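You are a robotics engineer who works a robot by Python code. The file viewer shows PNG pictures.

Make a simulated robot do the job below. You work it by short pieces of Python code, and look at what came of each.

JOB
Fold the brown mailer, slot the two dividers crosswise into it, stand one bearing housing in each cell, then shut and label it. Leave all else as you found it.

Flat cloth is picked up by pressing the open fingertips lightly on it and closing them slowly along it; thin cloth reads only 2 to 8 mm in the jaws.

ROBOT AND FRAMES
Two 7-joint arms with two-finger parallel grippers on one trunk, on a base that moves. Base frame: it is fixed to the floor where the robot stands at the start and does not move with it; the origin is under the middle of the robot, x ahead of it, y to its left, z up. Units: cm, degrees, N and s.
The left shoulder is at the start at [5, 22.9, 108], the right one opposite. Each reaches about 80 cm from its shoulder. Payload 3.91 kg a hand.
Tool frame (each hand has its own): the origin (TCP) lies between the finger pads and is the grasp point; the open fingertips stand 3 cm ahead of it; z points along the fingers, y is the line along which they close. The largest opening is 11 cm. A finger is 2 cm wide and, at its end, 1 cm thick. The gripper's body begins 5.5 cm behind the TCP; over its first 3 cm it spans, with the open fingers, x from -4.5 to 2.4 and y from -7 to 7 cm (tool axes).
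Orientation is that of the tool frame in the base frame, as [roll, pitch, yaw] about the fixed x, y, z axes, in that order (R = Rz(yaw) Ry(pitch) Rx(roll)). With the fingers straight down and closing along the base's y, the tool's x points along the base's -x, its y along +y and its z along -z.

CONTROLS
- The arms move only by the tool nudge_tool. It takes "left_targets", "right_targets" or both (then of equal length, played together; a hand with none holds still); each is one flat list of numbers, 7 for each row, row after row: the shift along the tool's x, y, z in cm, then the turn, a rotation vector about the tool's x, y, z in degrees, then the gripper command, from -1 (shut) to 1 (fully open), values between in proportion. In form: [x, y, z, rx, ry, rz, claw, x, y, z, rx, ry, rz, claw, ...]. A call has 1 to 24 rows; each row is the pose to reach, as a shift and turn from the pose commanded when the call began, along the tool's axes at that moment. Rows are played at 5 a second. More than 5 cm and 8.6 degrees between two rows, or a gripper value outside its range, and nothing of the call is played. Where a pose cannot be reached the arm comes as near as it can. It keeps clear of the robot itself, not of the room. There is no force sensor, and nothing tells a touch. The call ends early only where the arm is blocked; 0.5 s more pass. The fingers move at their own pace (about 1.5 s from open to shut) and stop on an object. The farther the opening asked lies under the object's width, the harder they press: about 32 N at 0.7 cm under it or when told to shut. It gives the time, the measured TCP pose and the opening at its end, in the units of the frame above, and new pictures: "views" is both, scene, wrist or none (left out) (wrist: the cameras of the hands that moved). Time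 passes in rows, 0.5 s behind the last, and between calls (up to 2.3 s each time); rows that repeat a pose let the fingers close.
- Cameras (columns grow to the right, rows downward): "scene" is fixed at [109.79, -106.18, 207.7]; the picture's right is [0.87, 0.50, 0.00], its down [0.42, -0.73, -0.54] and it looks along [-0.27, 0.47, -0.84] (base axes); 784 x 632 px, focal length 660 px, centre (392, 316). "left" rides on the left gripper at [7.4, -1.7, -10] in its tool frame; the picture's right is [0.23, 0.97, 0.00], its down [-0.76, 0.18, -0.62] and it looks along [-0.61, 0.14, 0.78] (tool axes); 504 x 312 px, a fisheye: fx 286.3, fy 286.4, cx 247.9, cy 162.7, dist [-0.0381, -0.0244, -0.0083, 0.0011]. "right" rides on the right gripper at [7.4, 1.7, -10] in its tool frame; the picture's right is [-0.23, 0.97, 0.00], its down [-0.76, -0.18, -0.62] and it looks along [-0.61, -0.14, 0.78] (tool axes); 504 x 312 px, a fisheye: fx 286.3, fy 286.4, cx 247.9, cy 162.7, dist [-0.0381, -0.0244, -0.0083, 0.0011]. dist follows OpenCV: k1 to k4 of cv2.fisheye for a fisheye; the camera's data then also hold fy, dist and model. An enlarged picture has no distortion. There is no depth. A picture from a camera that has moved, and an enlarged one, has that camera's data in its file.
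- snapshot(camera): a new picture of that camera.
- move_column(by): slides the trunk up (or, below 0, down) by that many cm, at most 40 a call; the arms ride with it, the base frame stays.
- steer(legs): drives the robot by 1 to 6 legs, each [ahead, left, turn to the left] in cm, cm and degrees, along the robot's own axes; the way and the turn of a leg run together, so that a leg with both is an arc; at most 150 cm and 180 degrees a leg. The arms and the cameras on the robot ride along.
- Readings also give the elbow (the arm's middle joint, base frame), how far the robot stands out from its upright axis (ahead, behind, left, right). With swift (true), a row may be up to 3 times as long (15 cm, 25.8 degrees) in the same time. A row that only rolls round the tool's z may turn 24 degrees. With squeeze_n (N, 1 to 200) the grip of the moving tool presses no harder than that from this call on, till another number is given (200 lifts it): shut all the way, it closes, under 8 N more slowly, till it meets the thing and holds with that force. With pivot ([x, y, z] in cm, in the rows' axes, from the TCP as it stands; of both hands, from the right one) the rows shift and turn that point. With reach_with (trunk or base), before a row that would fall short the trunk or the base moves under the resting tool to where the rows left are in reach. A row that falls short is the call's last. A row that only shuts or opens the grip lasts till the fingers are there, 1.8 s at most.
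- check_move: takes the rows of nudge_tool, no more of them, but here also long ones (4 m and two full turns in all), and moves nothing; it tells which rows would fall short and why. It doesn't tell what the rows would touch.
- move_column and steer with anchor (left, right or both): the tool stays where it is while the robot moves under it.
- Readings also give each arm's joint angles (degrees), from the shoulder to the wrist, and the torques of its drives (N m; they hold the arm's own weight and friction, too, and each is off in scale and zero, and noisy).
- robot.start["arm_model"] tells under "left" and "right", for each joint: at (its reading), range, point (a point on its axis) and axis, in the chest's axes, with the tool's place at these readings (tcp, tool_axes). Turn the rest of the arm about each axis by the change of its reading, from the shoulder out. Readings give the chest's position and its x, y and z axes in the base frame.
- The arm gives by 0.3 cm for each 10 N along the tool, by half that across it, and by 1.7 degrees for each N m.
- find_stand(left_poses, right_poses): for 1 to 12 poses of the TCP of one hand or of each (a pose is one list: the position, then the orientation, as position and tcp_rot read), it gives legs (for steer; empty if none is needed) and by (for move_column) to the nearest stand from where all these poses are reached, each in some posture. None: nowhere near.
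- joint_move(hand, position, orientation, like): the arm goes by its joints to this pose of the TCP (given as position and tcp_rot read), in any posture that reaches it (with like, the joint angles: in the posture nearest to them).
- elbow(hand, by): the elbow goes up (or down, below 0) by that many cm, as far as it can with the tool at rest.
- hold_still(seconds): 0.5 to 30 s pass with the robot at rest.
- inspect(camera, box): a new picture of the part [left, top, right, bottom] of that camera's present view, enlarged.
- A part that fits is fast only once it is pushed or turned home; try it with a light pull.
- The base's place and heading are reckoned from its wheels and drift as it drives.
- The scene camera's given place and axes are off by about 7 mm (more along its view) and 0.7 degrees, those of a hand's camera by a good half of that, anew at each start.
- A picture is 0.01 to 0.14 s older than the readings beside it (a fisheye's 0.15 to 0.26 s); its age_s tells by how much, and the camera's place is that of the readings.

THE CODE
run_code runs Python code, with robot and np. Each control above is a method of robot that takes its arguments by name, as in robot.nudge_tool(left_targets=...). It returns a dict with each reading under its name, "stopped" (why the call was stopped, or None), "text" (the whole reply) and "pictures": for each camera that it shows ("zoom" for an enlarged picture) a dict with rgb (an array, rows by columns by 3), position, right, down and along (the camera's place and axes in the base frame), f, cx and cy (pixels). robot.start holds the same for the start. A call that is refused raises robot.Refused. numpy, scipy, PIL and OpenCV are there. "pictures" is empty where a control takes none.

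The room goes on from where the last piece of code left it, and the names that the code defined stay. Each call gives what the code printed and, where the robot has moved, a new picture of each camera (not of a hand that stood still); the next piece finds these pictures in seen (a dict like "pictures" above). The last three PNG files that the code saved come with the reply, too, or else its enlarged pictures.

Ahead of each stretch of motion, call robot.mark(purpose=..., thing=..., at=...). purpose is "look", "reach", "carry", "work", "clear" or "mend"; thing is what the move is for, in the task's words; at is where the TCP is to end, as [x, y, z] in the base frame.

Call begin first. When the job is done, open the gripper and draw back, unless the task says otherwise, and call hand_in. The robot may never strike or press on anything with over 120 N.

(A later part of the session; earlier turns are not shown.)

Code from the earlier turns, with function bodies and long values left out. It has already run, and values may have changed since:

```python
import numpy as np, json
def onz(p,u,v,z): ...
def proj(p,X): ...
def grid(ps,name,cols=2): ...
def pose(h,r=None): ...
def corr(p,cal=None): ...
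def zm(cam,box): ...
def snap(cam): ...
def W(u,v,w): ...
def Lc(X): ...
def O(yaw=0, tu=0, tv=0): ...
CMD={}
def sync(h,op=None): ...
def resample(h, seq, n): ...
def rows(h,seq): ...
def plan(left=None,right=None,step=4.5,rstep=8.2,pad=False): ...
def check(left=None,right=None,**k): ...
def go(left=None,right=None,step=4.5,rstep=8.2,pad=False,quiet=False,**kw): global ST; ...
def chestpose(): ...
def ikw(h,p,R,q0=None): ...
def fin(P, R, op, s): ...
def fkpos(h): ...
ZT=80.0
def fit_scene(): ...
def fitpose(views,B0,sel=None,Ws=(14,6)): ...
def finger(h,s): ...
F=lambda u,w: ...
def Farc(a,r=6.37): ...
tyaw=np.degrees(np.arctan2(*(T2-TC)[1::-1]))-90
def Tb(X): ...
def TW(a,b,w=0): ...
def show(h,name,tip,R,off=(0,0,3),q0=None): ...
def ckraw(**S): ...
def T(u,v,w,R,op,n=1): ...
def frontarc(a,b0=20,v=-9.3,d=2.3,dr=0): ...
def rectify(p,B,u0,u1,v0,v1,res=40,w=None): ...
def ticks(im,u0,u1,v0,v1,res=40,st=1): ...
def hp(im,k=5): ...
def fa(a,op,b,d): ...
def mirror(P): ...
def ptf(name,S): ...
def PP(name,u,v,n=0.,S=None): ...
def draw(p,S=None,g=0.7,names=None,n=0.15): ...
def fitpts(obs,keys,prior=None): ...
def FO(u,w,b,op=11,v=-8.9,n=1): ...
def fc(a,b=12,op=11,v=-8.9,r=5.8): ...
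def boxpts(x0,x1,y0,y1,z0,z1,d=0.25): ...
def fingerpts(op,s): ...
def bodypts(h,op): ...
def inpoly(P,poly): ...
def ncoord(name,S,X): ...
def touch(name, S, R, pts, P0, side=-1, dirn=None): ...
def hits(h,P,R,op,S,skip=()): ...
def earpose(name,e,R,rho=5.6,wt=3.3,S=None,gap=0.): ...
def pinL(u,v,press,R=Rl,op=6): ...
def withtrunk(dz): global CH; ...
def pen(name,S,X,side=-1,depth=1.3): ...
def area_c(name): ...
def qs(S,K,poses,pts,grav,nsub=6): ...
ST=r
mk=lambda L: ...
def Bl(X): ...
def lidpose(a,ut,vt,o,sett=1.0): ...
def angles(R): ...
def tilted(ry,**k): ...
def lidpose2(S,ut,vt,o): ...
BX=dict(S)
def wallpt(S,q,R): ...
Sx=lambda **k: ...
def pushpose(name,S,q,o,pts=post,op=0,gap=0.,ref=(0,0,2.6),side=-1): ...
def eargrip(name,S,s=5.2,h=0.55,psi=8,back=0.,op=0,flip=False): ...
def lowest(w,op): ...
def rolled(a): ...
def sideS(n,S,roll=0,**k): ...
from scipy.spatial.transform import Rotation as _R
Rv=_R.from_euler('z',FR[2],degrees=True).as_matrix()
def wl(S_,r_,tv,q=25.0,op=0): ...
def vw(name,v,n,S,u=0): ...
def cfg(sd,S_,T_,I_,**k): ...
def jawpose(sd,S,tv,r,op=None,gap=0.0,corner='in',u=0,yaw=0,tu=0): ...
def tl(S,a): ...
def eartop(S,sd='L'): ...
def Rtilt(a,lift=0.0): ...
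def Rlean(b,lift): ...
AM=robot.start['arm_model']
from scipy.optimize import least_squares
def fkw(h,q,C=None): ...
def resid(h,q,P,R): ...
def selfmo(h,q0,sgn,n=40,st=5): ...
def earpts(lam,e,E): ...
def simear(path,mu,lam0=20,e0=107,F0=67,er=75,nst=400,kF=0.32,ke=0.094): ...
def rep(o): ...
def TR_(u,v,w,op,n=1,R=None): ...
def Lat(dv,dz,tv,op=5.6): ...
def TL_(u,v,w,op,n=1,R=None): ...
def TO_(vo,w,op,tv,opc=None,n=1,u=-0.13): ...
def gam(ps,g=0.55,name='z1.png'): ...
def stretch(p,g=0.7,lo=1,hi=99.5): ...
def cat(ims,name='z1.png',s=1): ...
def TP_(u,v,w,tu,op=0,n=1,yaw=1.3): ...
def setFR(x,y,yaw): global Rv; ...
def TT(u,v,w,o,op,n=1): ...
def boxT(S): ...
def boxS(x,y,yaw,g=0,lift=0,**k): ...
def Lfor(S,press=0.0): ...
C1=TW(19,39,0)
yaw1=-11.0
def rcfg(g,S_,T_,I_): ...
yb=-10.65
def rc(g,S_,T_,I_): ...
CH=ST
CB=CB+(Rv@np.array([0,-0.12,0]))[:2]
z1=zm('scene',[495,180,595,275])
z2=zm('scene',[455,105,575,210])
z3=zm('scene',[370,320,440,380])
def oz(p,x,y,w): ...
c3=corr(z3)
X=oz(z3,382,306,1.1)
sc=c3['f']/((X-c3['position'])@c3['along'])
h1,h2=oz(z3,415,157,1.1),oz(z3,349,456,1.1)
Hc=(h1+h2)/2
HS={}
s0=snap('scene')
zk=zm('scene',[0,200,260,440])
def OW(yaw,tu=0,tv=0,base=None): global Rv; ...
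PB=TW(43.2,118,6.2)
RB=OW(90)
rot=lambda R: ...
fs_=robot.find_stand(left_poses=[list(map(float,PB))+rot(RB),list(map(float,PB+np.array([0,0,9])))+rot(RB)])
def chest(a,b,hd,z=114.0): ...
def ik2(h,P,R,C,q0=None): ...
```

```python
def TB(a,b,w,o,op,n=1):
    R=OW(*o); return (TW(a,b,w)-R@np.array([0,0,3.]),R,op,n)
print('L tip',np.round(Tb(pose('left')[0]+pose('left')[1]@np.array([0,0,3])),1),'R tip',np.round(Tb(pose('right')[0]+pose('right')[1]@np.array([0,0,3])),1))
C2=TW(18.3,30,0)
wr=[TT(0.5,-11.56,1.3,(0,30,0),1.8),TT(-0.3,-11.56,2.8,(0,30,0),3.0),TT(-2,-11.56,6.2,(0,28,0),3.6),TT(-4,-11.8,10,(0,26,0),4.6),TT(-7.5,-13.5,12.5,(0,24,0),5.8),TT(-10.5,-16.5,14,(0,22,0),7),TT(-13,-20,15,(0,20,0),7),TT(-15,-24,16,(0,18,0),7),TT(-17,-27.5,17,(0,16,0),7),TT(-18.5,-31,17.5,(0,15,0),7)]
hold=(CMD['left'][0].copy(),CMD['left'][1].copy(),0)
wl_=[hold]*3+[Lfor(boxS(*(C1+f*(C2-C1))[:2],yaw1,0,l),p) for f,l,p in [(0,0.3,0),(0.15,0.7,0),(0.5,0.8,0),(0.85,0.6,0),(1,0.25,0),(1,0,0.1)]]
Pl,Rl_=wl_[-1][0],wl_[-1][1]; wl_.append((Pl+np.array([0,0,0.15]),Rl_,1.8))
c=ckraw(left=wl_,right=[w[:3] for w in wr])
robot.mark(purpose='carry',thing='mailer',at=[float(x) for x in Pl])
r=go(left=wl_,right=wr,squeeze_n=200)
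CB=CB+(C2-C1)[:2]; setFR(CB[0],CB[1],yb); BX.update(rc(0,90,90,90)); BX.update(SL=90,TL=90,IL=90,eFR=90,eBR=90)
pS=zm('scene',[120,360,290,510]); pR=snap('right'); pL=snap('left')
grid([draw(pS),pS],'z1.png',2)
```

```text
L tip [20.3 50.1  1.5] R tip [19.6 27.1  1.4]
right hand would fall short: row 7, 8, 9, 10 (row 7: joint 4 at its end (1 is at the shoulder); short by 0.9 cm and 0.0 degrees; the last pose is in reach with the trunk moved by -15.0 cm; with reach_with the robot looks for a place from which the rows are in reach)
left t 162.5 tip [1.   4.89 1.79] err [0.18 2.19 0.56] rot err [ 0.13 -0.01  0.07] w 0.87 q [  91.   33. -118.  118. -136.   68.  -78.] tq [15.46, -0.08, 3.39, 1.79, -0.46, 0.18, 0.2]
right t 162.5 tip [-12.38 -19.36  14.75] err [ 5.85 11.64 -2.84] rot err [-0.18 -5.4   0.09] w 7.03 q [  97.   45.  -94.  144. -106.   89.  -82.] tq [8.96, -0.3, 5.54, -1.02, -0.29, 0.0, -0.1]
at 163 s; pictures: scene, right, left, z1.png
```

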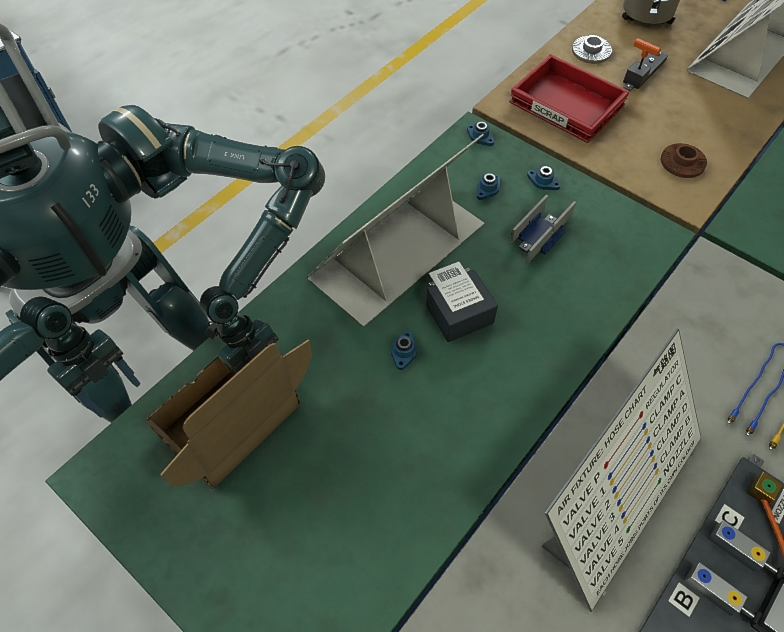

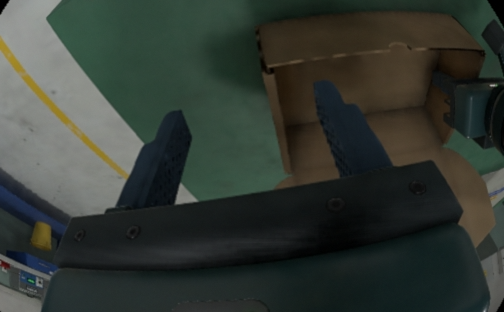

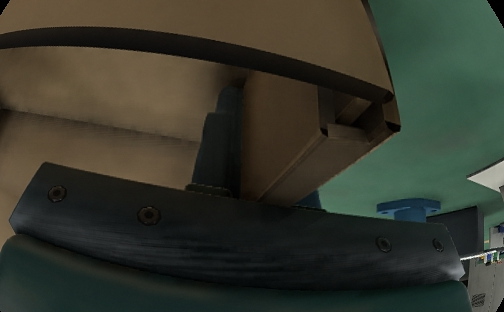

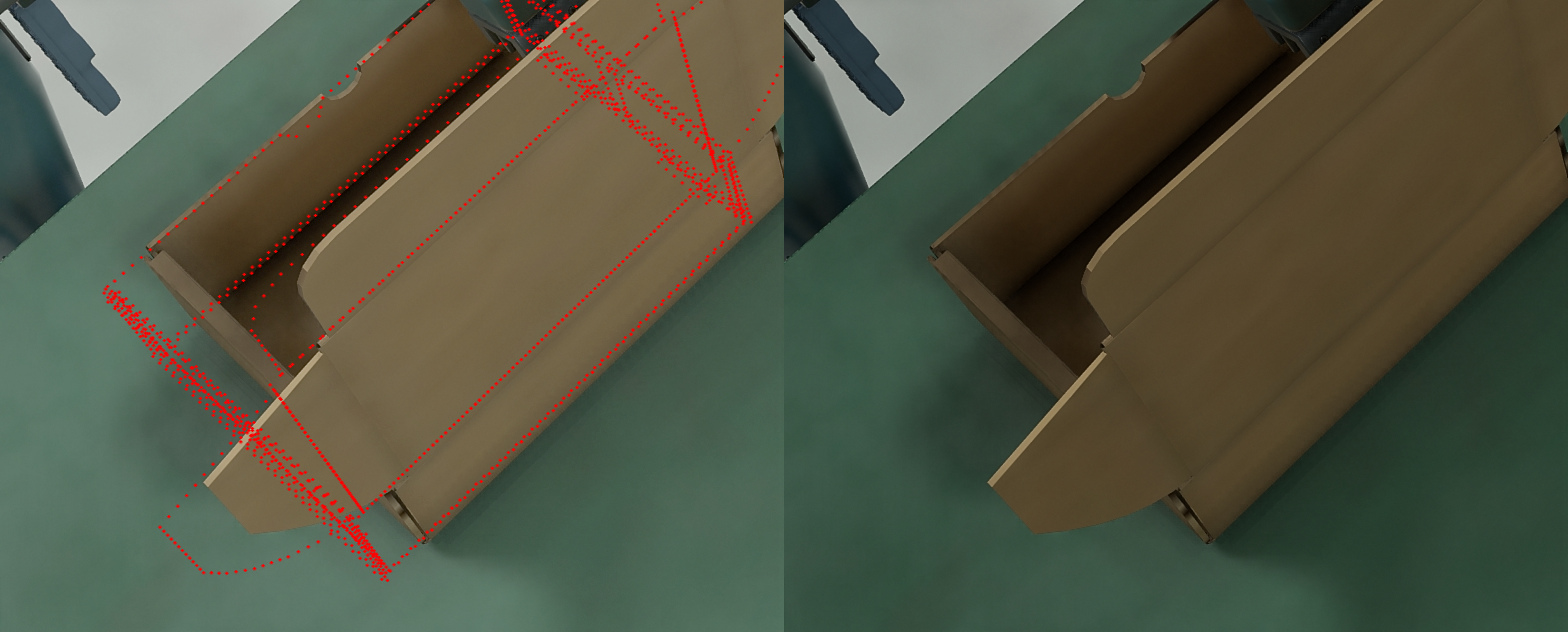

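```python
sync('right',7.0); sync('left',0)
_go0=go
def go2(left=None,right=None,force=False,**kw):
    import io,contextlib
    buf=io.StringIO()
    with contextlib.redirect_stdout(buf):
        k={}
        if left is not None: k['left']=left
        if right is not None: k['right']=right
        if 'pad' in kw: k['pad']=kw['pad']
        check(**k)
    t=buf.getvalue()
    if 'short' in t and not force:
        print('NOT MOVED:',t); return None
    return go(left=left,right=right,**kw)
C3=C1+0.85*(C2-C1)
Pl,Rl_,_=Lfor(boxS(C3[0],C3[1],yaw1,0,0),0.1)
CB=CB+(C3-C2)[:2]; setFR(CB[0],CB[1],yb); BX.update(x=CB[0],y=CB[1])
tp=Lc(Pl+Rl_@np.array([0,0,3])); print(tp,angles(Rl_),Tb(W(0,0,0)))
wl_=[(Pl+np.array([0,0,0.1]),Rl_,0),(Pl,Rl_,0),(Pl+np.array([0,0,0.2]),Rl_,1.8),TT(tp[0]-0.8,tp[1],2.8,(0,30,0),3.0),TT(tp[0]-2.5,tp[1],6.2,(0,28,0),3.4),TT(tp[0]-4.5,tp[1]+0.5,10,(4,24,0),3.4),TB(9,52,15,(28,13,0),3.4),TB(3,69,20,(65,0,0),3.4)]
robot.mark(purpose='clear',thing='mailer',at=[float(x) for x in wl_[-1][0]])
r=go2(left=wl_)
pS=zm('scene',[120,360,310,510]); pR=zm('right',[240,0,504,200])
grid([draw(pS),pS,draw(pR),pR],'z1.png',2)
```

```text
[ 1.43 11.7   1.08] [-0.4 30.  -0.8] [18.38 31.06  0.2 ]
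left t 166.4 tip [-15.8   38.04  20.19] err [-0.    0.27  0.19] rot err [-0.14  0.18 -0.05] w 3.41 q [114.  94. -95. 133. -78. 105. -73.] tq [5.5, -5.95, 2.52, 0.07, -0.01, 0.2, 0.15]
at 166 s; pictures: scene, left, z1.png
```

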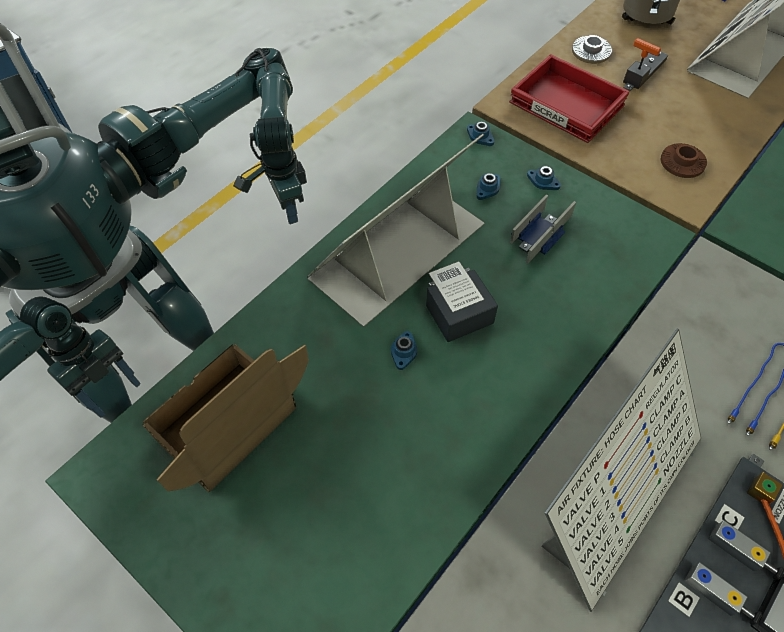

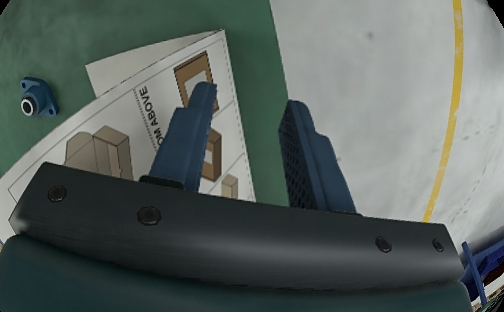

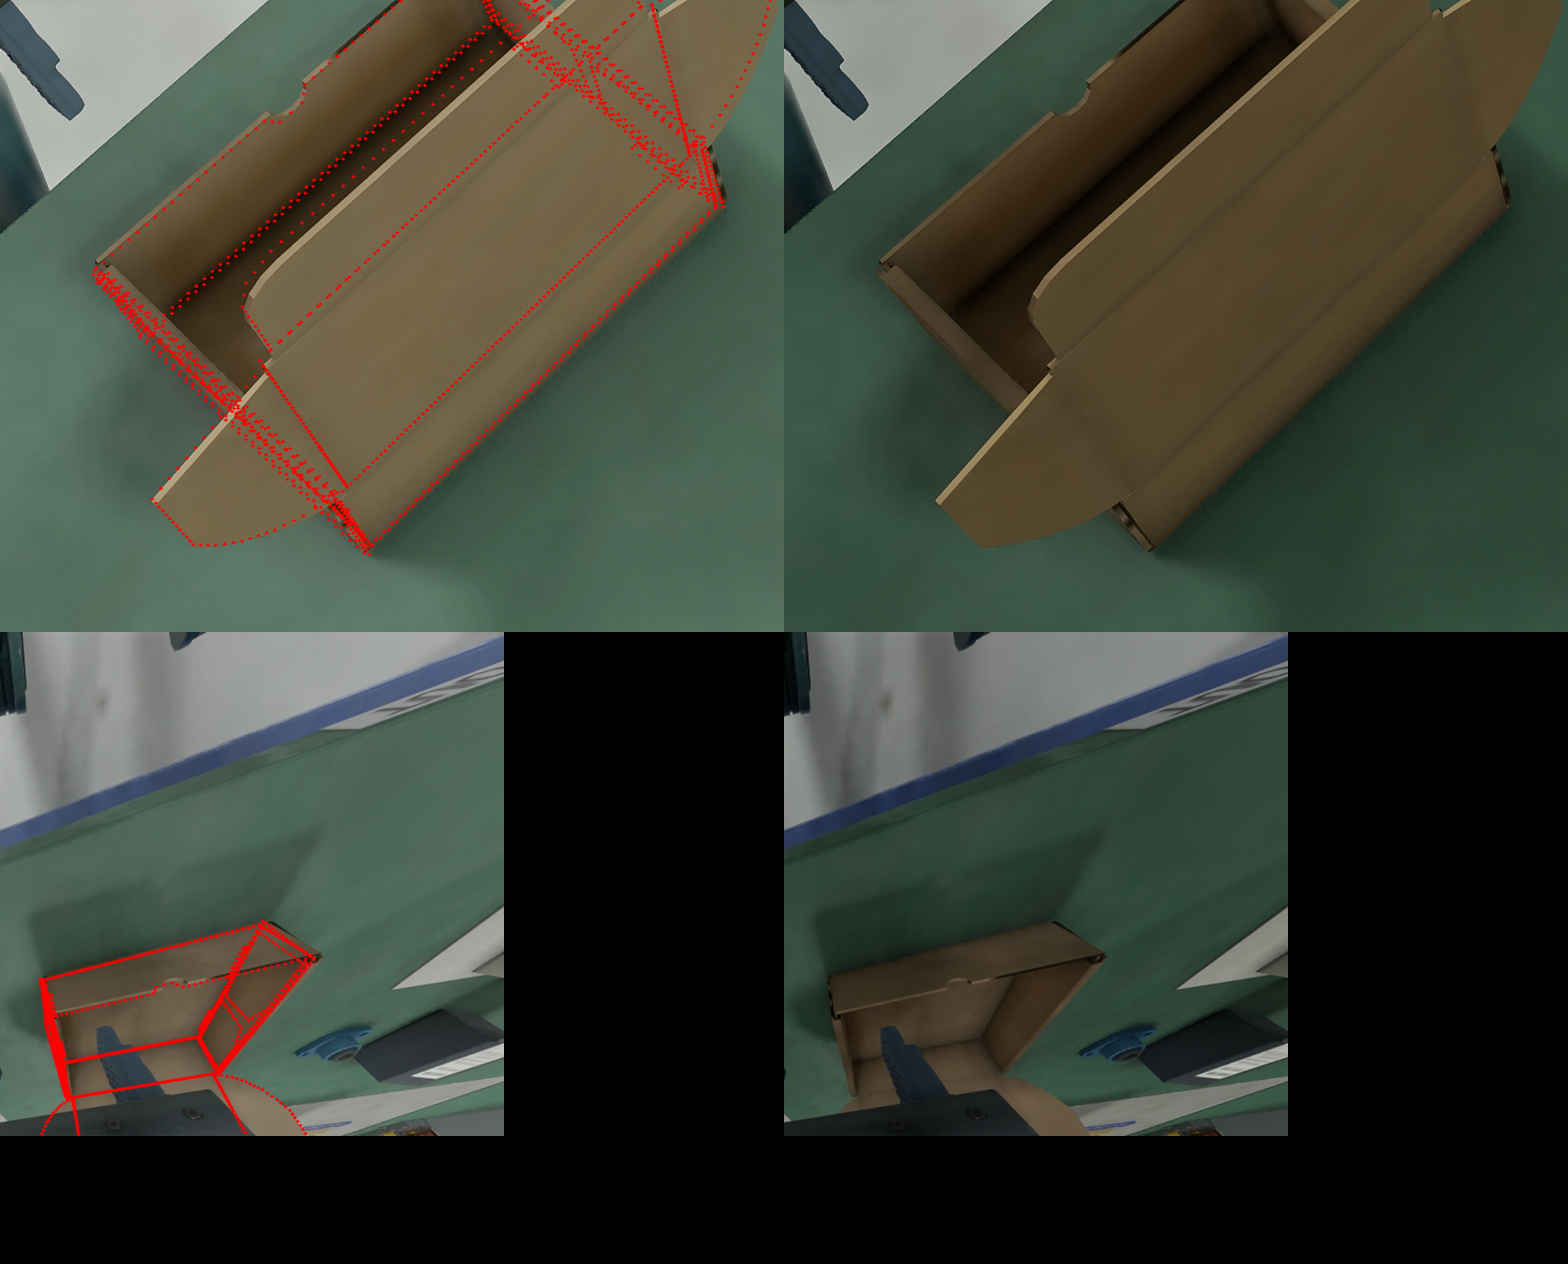

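```python
obs=[(pS,'F',(-15.57,-11.58,0),(97,262)),(pS,'SR',(8.5,-11.9,0),(367,550)),(pS,'SL',(8.5,11.9,0),(724,206)),(pS,'WR',(29.2,-17.12,0),(154,502)),(pS,'F',(-15.57,-1.3,0),(270,115)),(pS,'F',(-15.57,1.3,0),(305,80)),(pS,'SL',(8.5,19.25,0),(711,149)),(pS,'SR',(-8.5,-19.25,0),(97,272))]
fitpts(obs,['x','y','yaw','B','F'])
BXref=dict(BX); print(Tb(W(0,0,0)),Tb(PP('base',0,0,0,Sx())))
a=zm('right',[405,50,470,125]); b=zm('left',[0,20,260,230])
cat([stretch(a,0.6),b['rgb']])
```

```text
{'x': np.float64(51.92), 'y': np.float64(-77.75), 'yaw': np.float64(-11.6), 'B': np.float64(86.93), 'F': np.float64(85.76)} res cm [-0.06  0.01 -0.07  0.25  0.25  0.07  0.02 -0.02 -0.14  0.01  0.2  -0.02 -0.04 -0.27 -0.15 -0.08]
[18.38 31.06  0.2 ] [18.48 31.21  0.43]
at 166 s; pictures: z1.png
```

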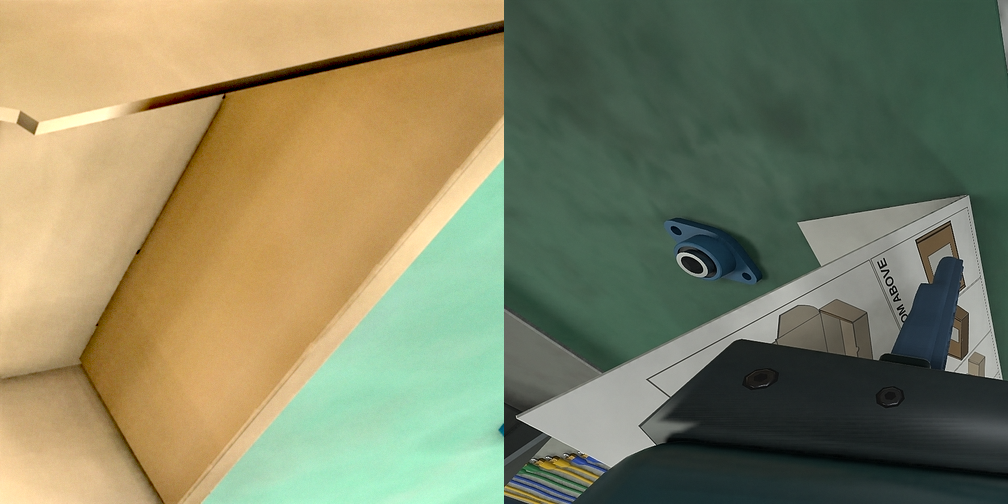

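```python
DR=np.array([0.,0.,0.])   # ref -> odometry
def r2o(X):
    X=np.array(X,float); return _R.from_euler('z',DR[2],degrees=True).apply(X-np.array([40,-40,0]))+np.array([40+DR[0],-40+DR[1],0])
def o2r(X):
    X=np.array(X,float); return _R.from_euler('z',-DR[2],degrees=True).apply(X-np.array([40+DR[0],-40+DR[1],0]))+np.array([40,-40,0])
def leg(a,b,hd):
    x,y,h=ST['robot x, y, heading']; t=r2o(TW(a,b,0))[:2]-np.array([x,y]); th=np.radians(tyaw+DR[2]+hd-h); hh=np.radians(h)
    d=np.array([[np.cos(hh),np.sin(hh)],[-np.sin(hh),np.cos(hh)]])@t
    if abs(th)>1e-3: d=np.linalg.solve(np.array([[np.sin(th),-(1-np.cos(th))],[1-np.cos(th),np.sin(th)]])/th,d)
    return [round(float(d[0]),1),round(float(d[1]),1),round(float(np.degrees(th)),1)]
def drive(a,b,hd):
    global ST,CH
    l=leg(a,b,hd); ops={h:CMD[h][2] for h in ('left','right')}
    r=robot.steer(legs=[l]); ST=r; CH=r
    for h in ops: sync(h,ops[h])
    x,y,h=r['robot x, y, heading']; print('leg',l,'stopped',r['stopped'],'t',r['clock'],'now',np.round(Tb(o2r([x,y,80]))[:2],1),round(h-tyaw-DR[2],1),'chest z',r['chest position'][2]); return r
print(leg(-26,96,-22))
robot.mark(purpose='reach',thing='long divider',at=[float(x) for x in TW(43.2,118,6.2)])
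r=drive(-26,96,-22)
print(np.round(Tb(pose('left')[0]),1),np.round(Tb(pose('right')[0]),1))
a=snap('left'); b=snap('right'); grid([a,b],'z1.png',2)
```

```text
[-12.7, 61.3, -20.0]
leg [-12.7, 61.3, -20.0] stopped None t 172.2 now [-26.5  96.3] -22.4 chest z 114.34
[ 13.4 119.3  23.3] [-1.7 71.9 17.7]
at 172 s; pictures: scene, right, left, z1.png
```

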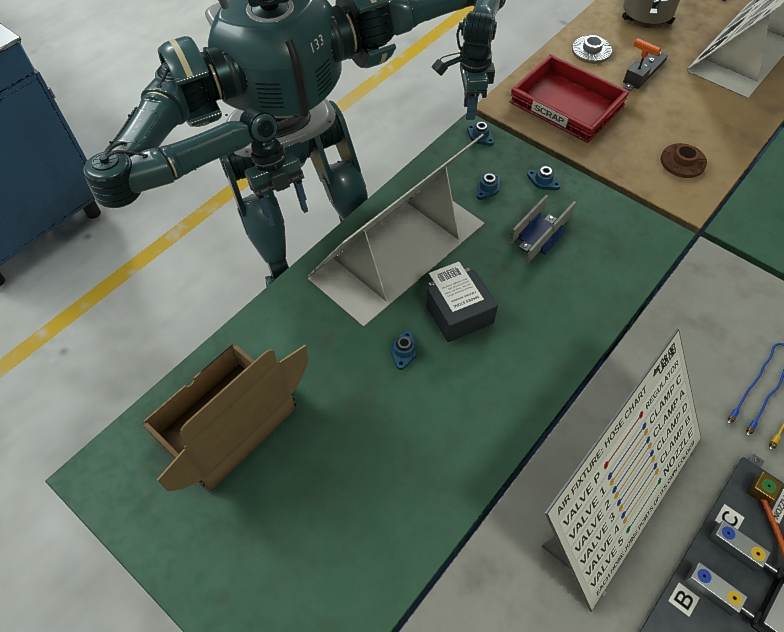

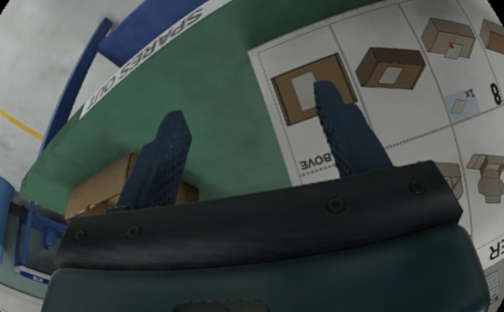

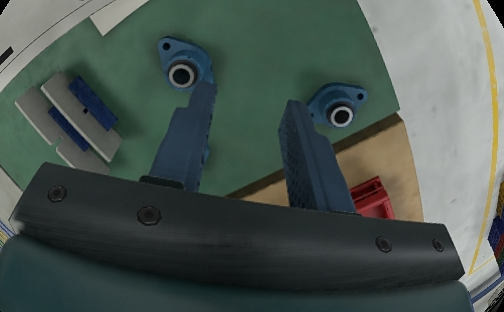

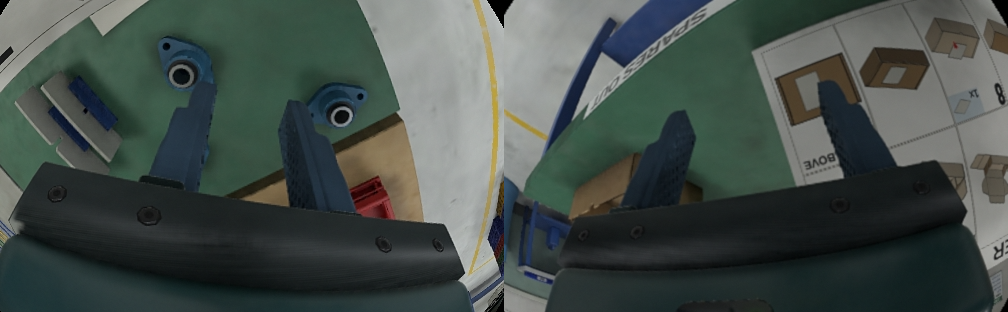

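```python
c1=zm('right',[250,0,504,200]); c2=zm('right',[260,30,380,140]); a=zm('left',[0,55,140,185]); b=zm('left',[145,20,235,110]); d=zm('left',[295,65,385,145])
cat([c1['rgb'][::-1,::-1].copy(),c2['rgb'][::-1,::-1].copy()],'z2.png',1.4)
cat([a['rgb'],b['rgb'],d['rgb']],'z1.png')
```

```text
at 172 s; pictures: z2.png, z1.png
```

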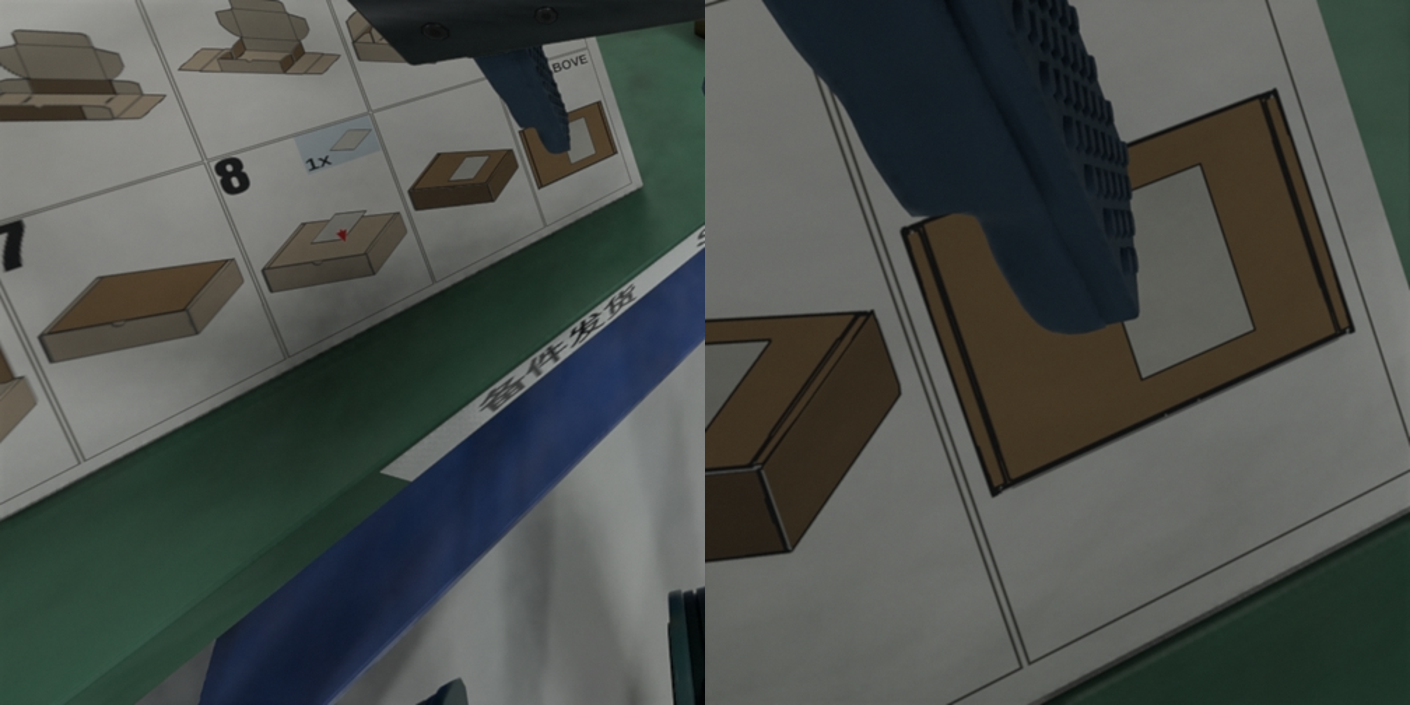

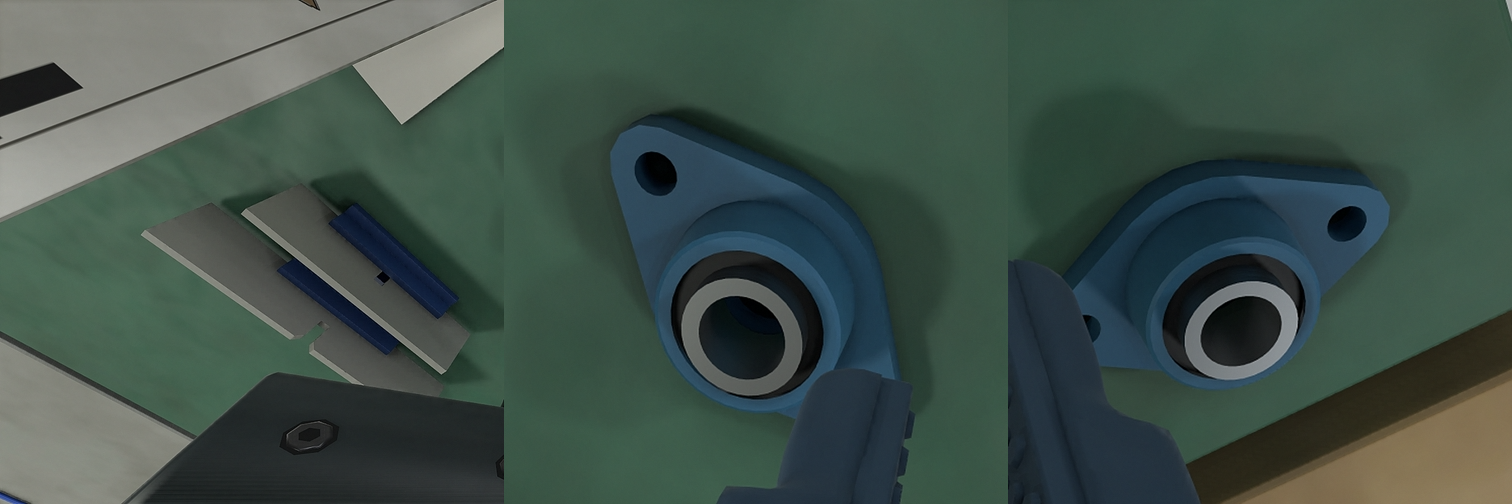

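```python
def hpt(nm,s,w):
    c,ang=HS[nm]; return np.array([c[0]+s*3.65*np.cos(np.radians(ang)),c[1]+s*3.65*np.sin(np.radians(ang)),ZT+w])
DV={'A':(oz(z1,185,329,5.5),oz(z1,406,101,5.5)),'B':(oz(z1,297,465,5.5),oz(z1,593,144,5.5))}
def reg(obs):
    global DR
    def f(x):
        global DR
        DR=np.array(x); out=[]
        for p,X,px in obs:
            c=corr(p); Y=r2o(X); d=np.linalg.norm(Y-c['position']); out+=list((proj(c,Y)[0]-np.array(px))*d/c['f'])
        return np.array(out)
    s=least_squares(f,DR.copy()); DR=s.x; print('DR',np.round(DR,2),'res',np.round(s.fun,2))
reg([(b,hpt('H2',-1,1.1),(152,173)),(b,hpt('H2',0,4.0),(237,336)),(d,hpt('H4',1,1.1),(339,223)),(d,hpt('H4',0,4.0),(233,330)),(a,DV['A'][0],(246,213)),(a,DV['A'][1],(442,371)),(a,DV['B'][0],(146,236))])
x,y,h=ST['robot x, y, heading']; print(np.round(Tb(o2r([x,y,80])),1),h-tyaw-DR[2])
for px,w in [((146,236),5.5),((303,341),5.5),((246,213),5.5),((442,371),5.5),((215,203),0.5),((300,184),0.5)]: print(np.round(Tb(o2r(oz(a,*px,w))),2))
```

```text
DR [ 0.18 -0.72 -0.03] res [-0.19  0.   -0.1   0.06  0.01 -0.01 -0.01  0.04  0.02 -0.05  0.22  0.1   0.03 -0.12]
[-26.8  97.    0.2] -22.345961843630178
[ 43.27 105.51   5.7 ]
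[ 42.89 115.06   5.7 ]
[ 36.71 108.12   5.7 ]
[ 36.84 122.31   5.7 ]
[ 42.69 105.47   0.7 ]
[ 36.55 107.97   0.7 ]
at 172 s; pictures: none, as the robot has not moved
```

```python
def TB(a,b,w,o,op,n=1):
    R=OW(*o,base=tyaw+DR[2]); return (r2o(TW(a,b,w))-R@np.array([0,0,3.]),R,op,n)
def tipT(h):
    P,R=pose(h)[:2]; return np.round(Tb(o2r(P+R@np.array([0,0,3])))-np.array([0,0,0.2]),2)
print(tipT('left'))
wl_=[TB(19,122.5,19.5,(56,0,0),3.4),TB(27,123.5,17.5,(70,0,0),3.4),TB(37,121,13,(84,0,0),3.4),TB(43.1,117.8,8.0,(89.8,0,0),3.4)]
robot.mark(purpose='reach',thing='long divider',at=[float(x) for x in TB(43.1,117.8,3,(89.8,0,0),3.4)[0]])
r=go2(left=wl_)
a=zm('left',[150,0,370,200]); zs=zm('scene',[495,150,595,275])
grid([a,zs],'z1.png',2); print(tipT('left'))
```

```text
[ 13.09 120.    20.11]
left t 174.7 tip [23.74 86.64  7.99] err [-0.36  0.32 -0.01] rot err [ 0.1   0.3  -0.05] w 3.41 q [  92.   49. -103.   52.  -82.   81.  -66.] tq [18.83, -0.72, 2.57, 0.22, 0.08, 0.31, 0.07]
[ 42.73 118.12   7.99]
at 175 s; pictures: scene, left, z1.png
```

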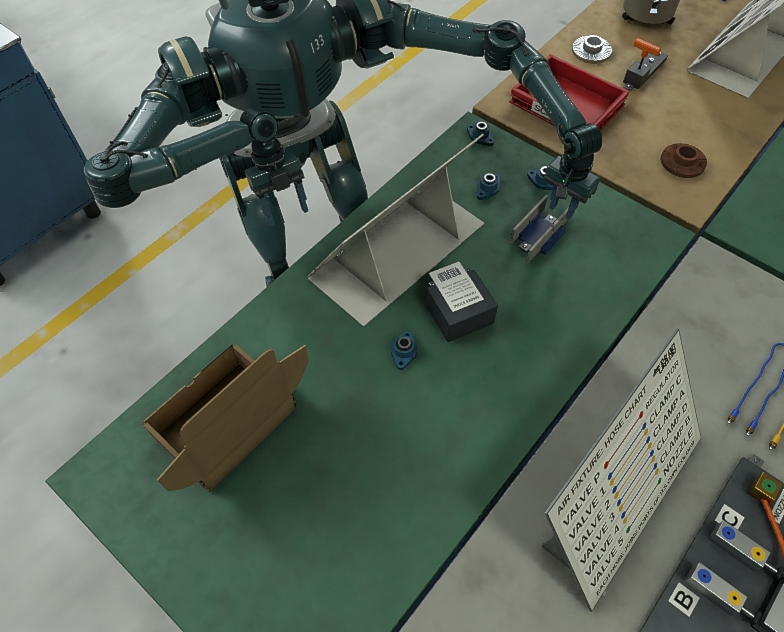

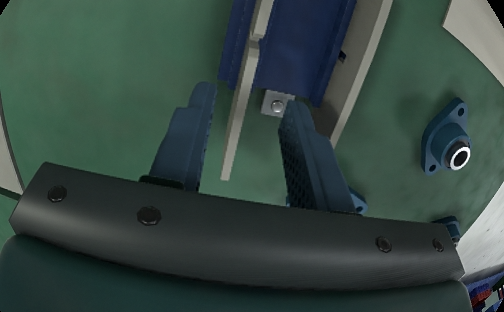

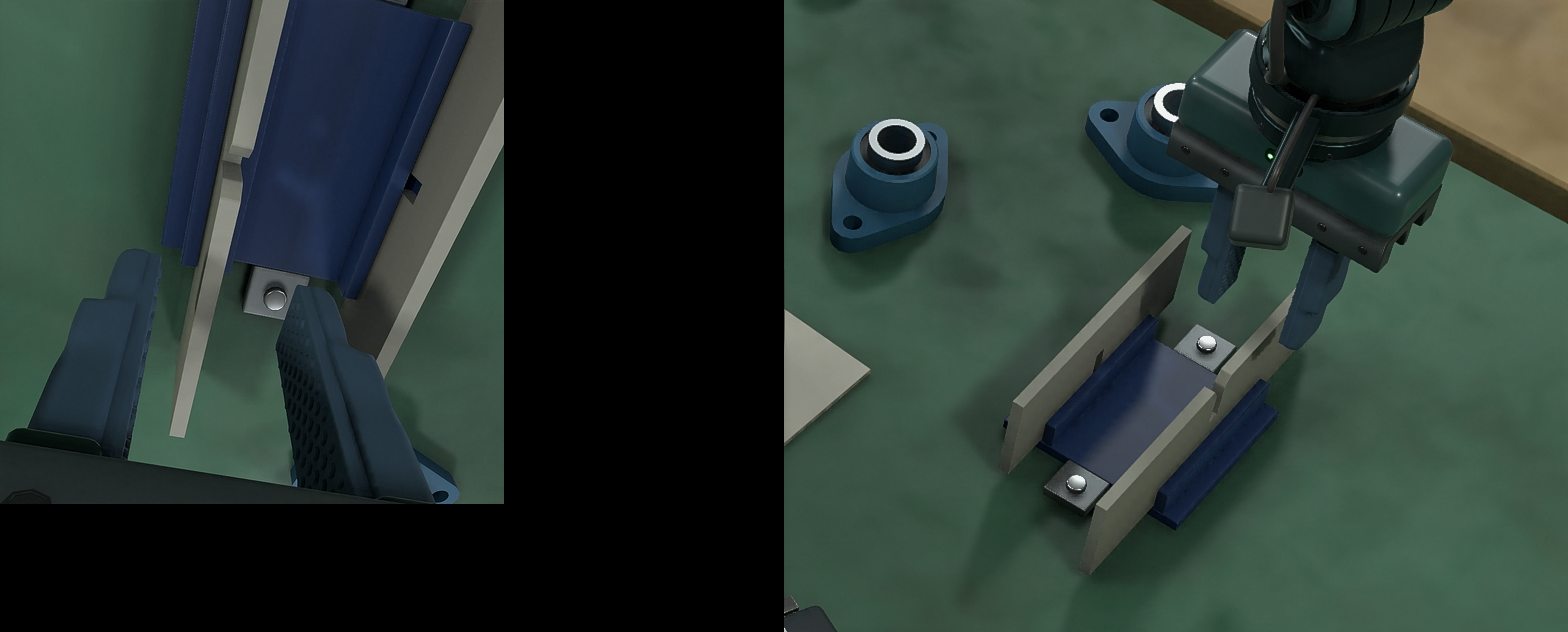

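```python
pts=[Tb(o2r(oz(a,*px,5.5))) for px in [(177,436),(231,178),(240,149),(269,5)]]
print(np.round(pts,2), 'thick',np.linalg.norm(oz(a,253,5,5.5)-oz(a,285,5,5.5)))
pts=np.array(pts); k=np.polyfit(pts[:,1],pts[:,0],1); aB=np.polyval(k,117.8); yB=-np.degrees(np.arctan(k[0])); print(aB,yB)
err=Tb(o2r(CMD['left'][0]))-Tb(o2r(pose('left')[0])); print('tracking',err)
wl_=[TB(aB+0.15,117.7,5.5,(90+yB,0,0),3.4),TB(aB+0.2,117.6,3.0,(90+yB,0,0),2.6),TB(aB+0.2,117.6,2.9,(90+yB,0,0),1.4)]
r=go2(left=wl_); print(tipT('left'))
a=zm('left',[150,0,370,200]); grid([a],'z1.png',1)
```

```text
[[ 42.89 125.34   5.7 ]
 [ 42.97 115.52   5.7 ]
 [ 42.9  114.74   5.7 ]
 [ 42.96 111.6    5.7 ]] thick 0.7434759013114837
42.925173296609465 0.2558877197031598
tracking [ 0.35 -0.32  0.01]
left t 175.6 tip [23.95 86.45  2.79] err [-0.18  0.33 -0.11] rot err [-0.    0.4  -0.01] w 1.41 q [  85.   46. -103.   48.  -81.   76.  -68.] tq [18.12, 0.88, 2.18, 0.24, 0.01, 0.13, 0.1]
[ 42.93 117.93   2.79]
at 176 s; pictures: scene, left, z1.png
```

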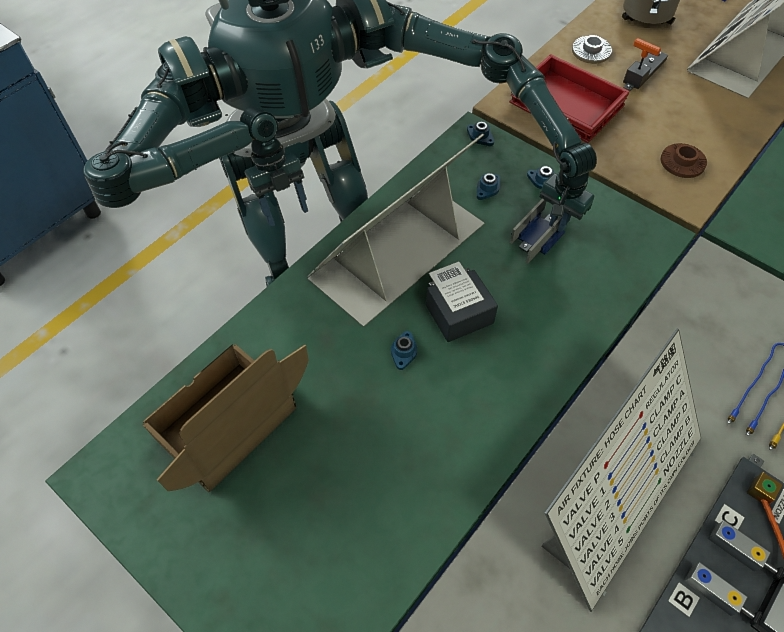

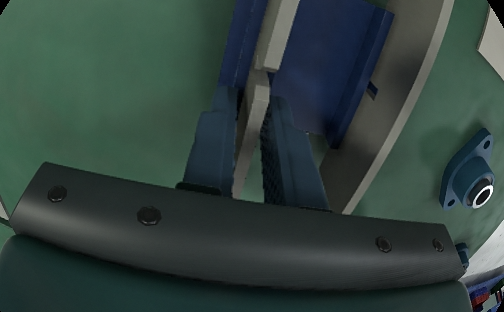

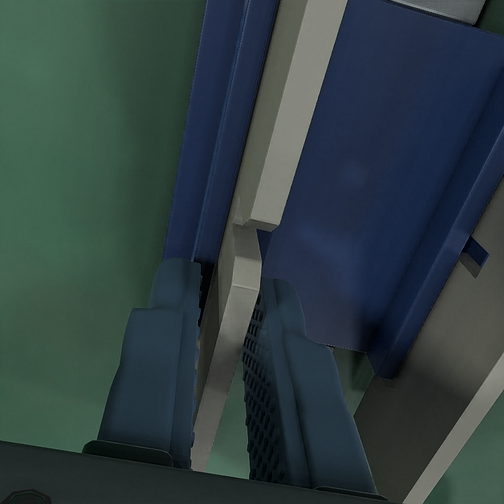

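```python
P0,R0=CMD['left'][0].copy(),CMD['left'][1].copy()
robot.mark(purpose='carry',thing='long divider',at=[float(x) for x in W(0,2.7,5.8)])
r=go(left=[(P0,R0,0)],squeeze_n=20)
Pg,Rg=pose('left')[:2]; print(tipT('left'))
a=zm('left',[190,0,340,200])
wl_=[(P0+np.array([0,0,1.2]),R0,0),(P0+np.array([0,0,4.5]),R0,0),TB(40.5,120.5,10.5,(90,0,0),0),TB(31,126.5,13.5,(90,0,0),0),TB(20,128,15.5,(90,0,0),0),TB(8.5,128,16,(90,0,0),0)]
r=go2(left=wl_)
b=zm('left',[190,0,340,200]); zs=zm('scene',[400,60,600,275]); grid([a,b,zs],'z1.png',3)
```

```text
left t 176.5 tip [23.94 86.43  2.77] err [-0.18  0.32 -0.13] rot err [-0.1   0.4  -0.01] w 0.53 q [  85.   46. -103.   48.  -81.   76.  -68.] tq [18.76, 1.01, 2.17, 0.29, -0.01, 0.2, 0.13]
[ 42.92 117.92   2.77]
left t 179.6 tip [-10.66  96.17  15.9 ] err [-0.06  0.01 -0.1 ] rot err [-0.    0.2   0.15] w 0.56 q [104. 116. -91. 138. -85. 102. -46.] tq [0.76, -3.58, 2.57, 0.55, 0.07, 0.31, 0.17]
at 180 s; pictures: scene, left
```

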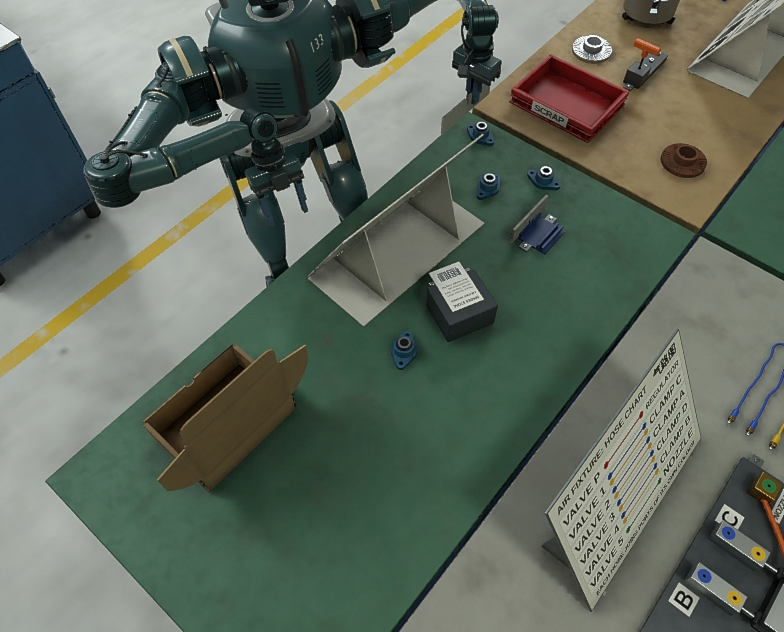

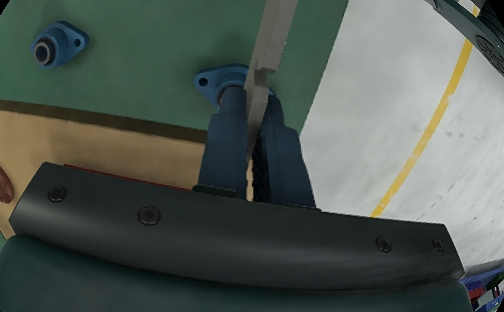

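```python
r=drive(-26,49,-10)
print(tipT('left'),tipT('right'))
def setbox():
    X=r2o([BXref['x'],BXref['y'],0]); BX.update(BXref); BX.update(x=X[0],y=X[1],yaw=BXref['yaw']+DR[2]); setFR(BX['x'],BX['y'],BX['yaw'])
setbox()
pR=snap('right'); pRz=zm('right',[130,0,400,200]); grid([draw(pR),draw(pRz),pRz],'z1.png',3)
```

```text
leg [14.2, -45.9, 12.3] stopped None t 184.2 now [-25.   48.2] -8.1 chest z 114.37
[ 1.64 86.52 16.03] [ 5.66 29.8  14.73]
at 184 s; pictures: scene, right, left, z1.png
```

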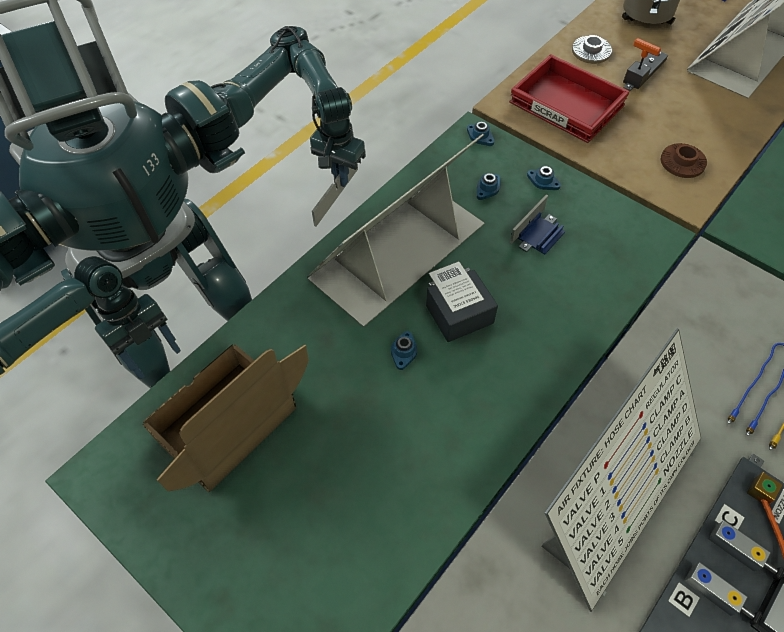

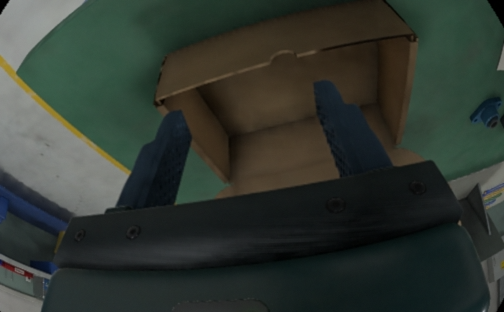

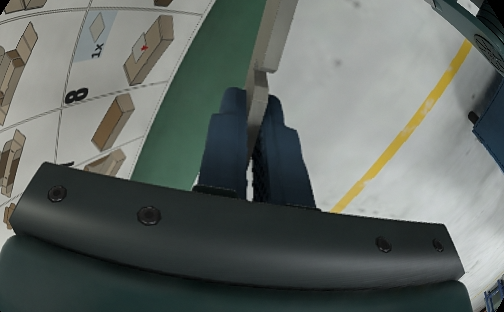

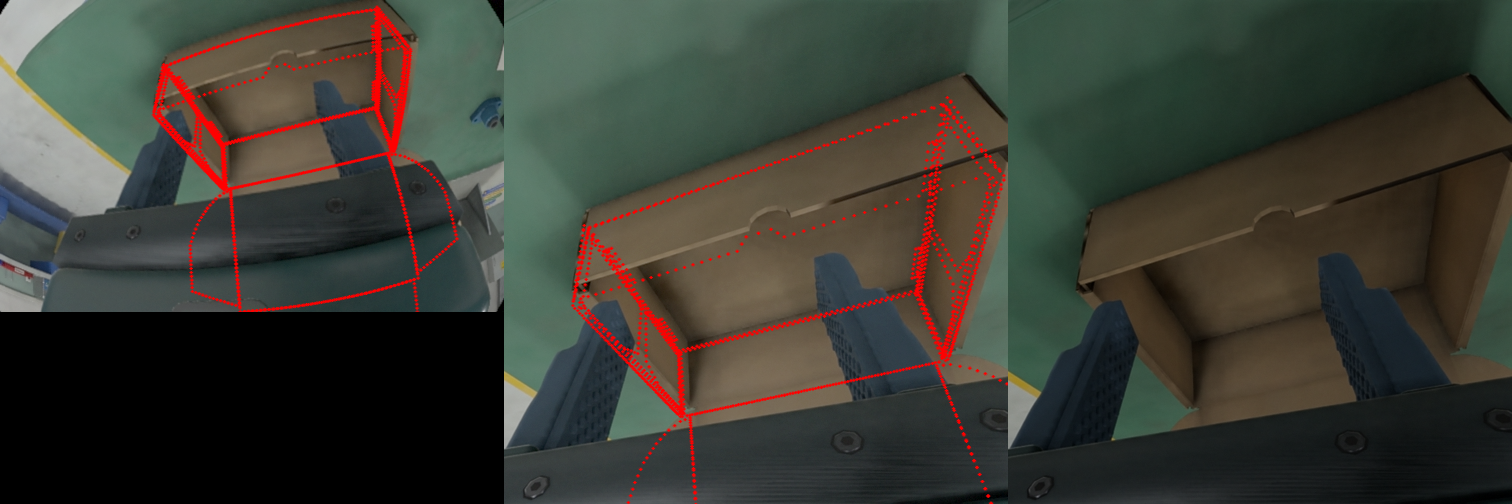

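```python
def bp(nm,u,v,n=0): return PP(nm,u,v,n,BXref)
reg([(pRz,bp('base',-8.4,11.7,-0.15),(460,74)),(pRz,bp('base',-8.4,-11.7,-0.15),(83,210)),(pRz,bp('F',-15.57,-11.58,0),(74,286)),(pRz,bp('F',-15.57,-1.3,0),(246,229)),(pRz,bp('F',-15.57,1.3,0),(286,214)),(pRz,bp('base',8.2,-11.1,0.15),(188,340)),(pRz,bp('base',8.2,11.1,0.15),(416,286)),(pRz,bp('SL',8.5,19.25,0),(459,347))])
setbox(); x,y,h=ST['robot x, y, heading']; print(np.round(Tb(o2r([x,y,80])),1),h-tyaw-DR[2],tipT('left'))
# divider in the hand
pL=zm('left',[215,0,315,120]); P,R=pose('left')[:2]
for px in [(258,298),(224,347)]: pass
zs=zm('scene',[290,140,380,240])
grid([draw(pRz),pL,zs],'z1.png',3)
Bc_tool=Rg.T@(np.array([*(r2o(TW(42.925,115.2,0))[:2]*0),0]))
```

```text
DR [-0.67  0.28  0.15] res [-0.   -0.    0.12  0.03 -0.21 -0.04 -0.18  0.1   0.36  0.06 -0.45  0.38  0.28 -0.32  0.05  0.24]
[-24.   47.4   0.2] -8.319106217355957 [ 2.71 85.68 16.03]
at 184 s; pictures: none, as the robot has not moved
```

View z1.png

```text
The path z1.png is not an absolute path, it should start with `/`. Maybe you meant /z1.png?
```

```python
grid([draw(pRz),pL,zs],'z1.png',2)
```

```text
at 184 s; pictures: z1.png
```

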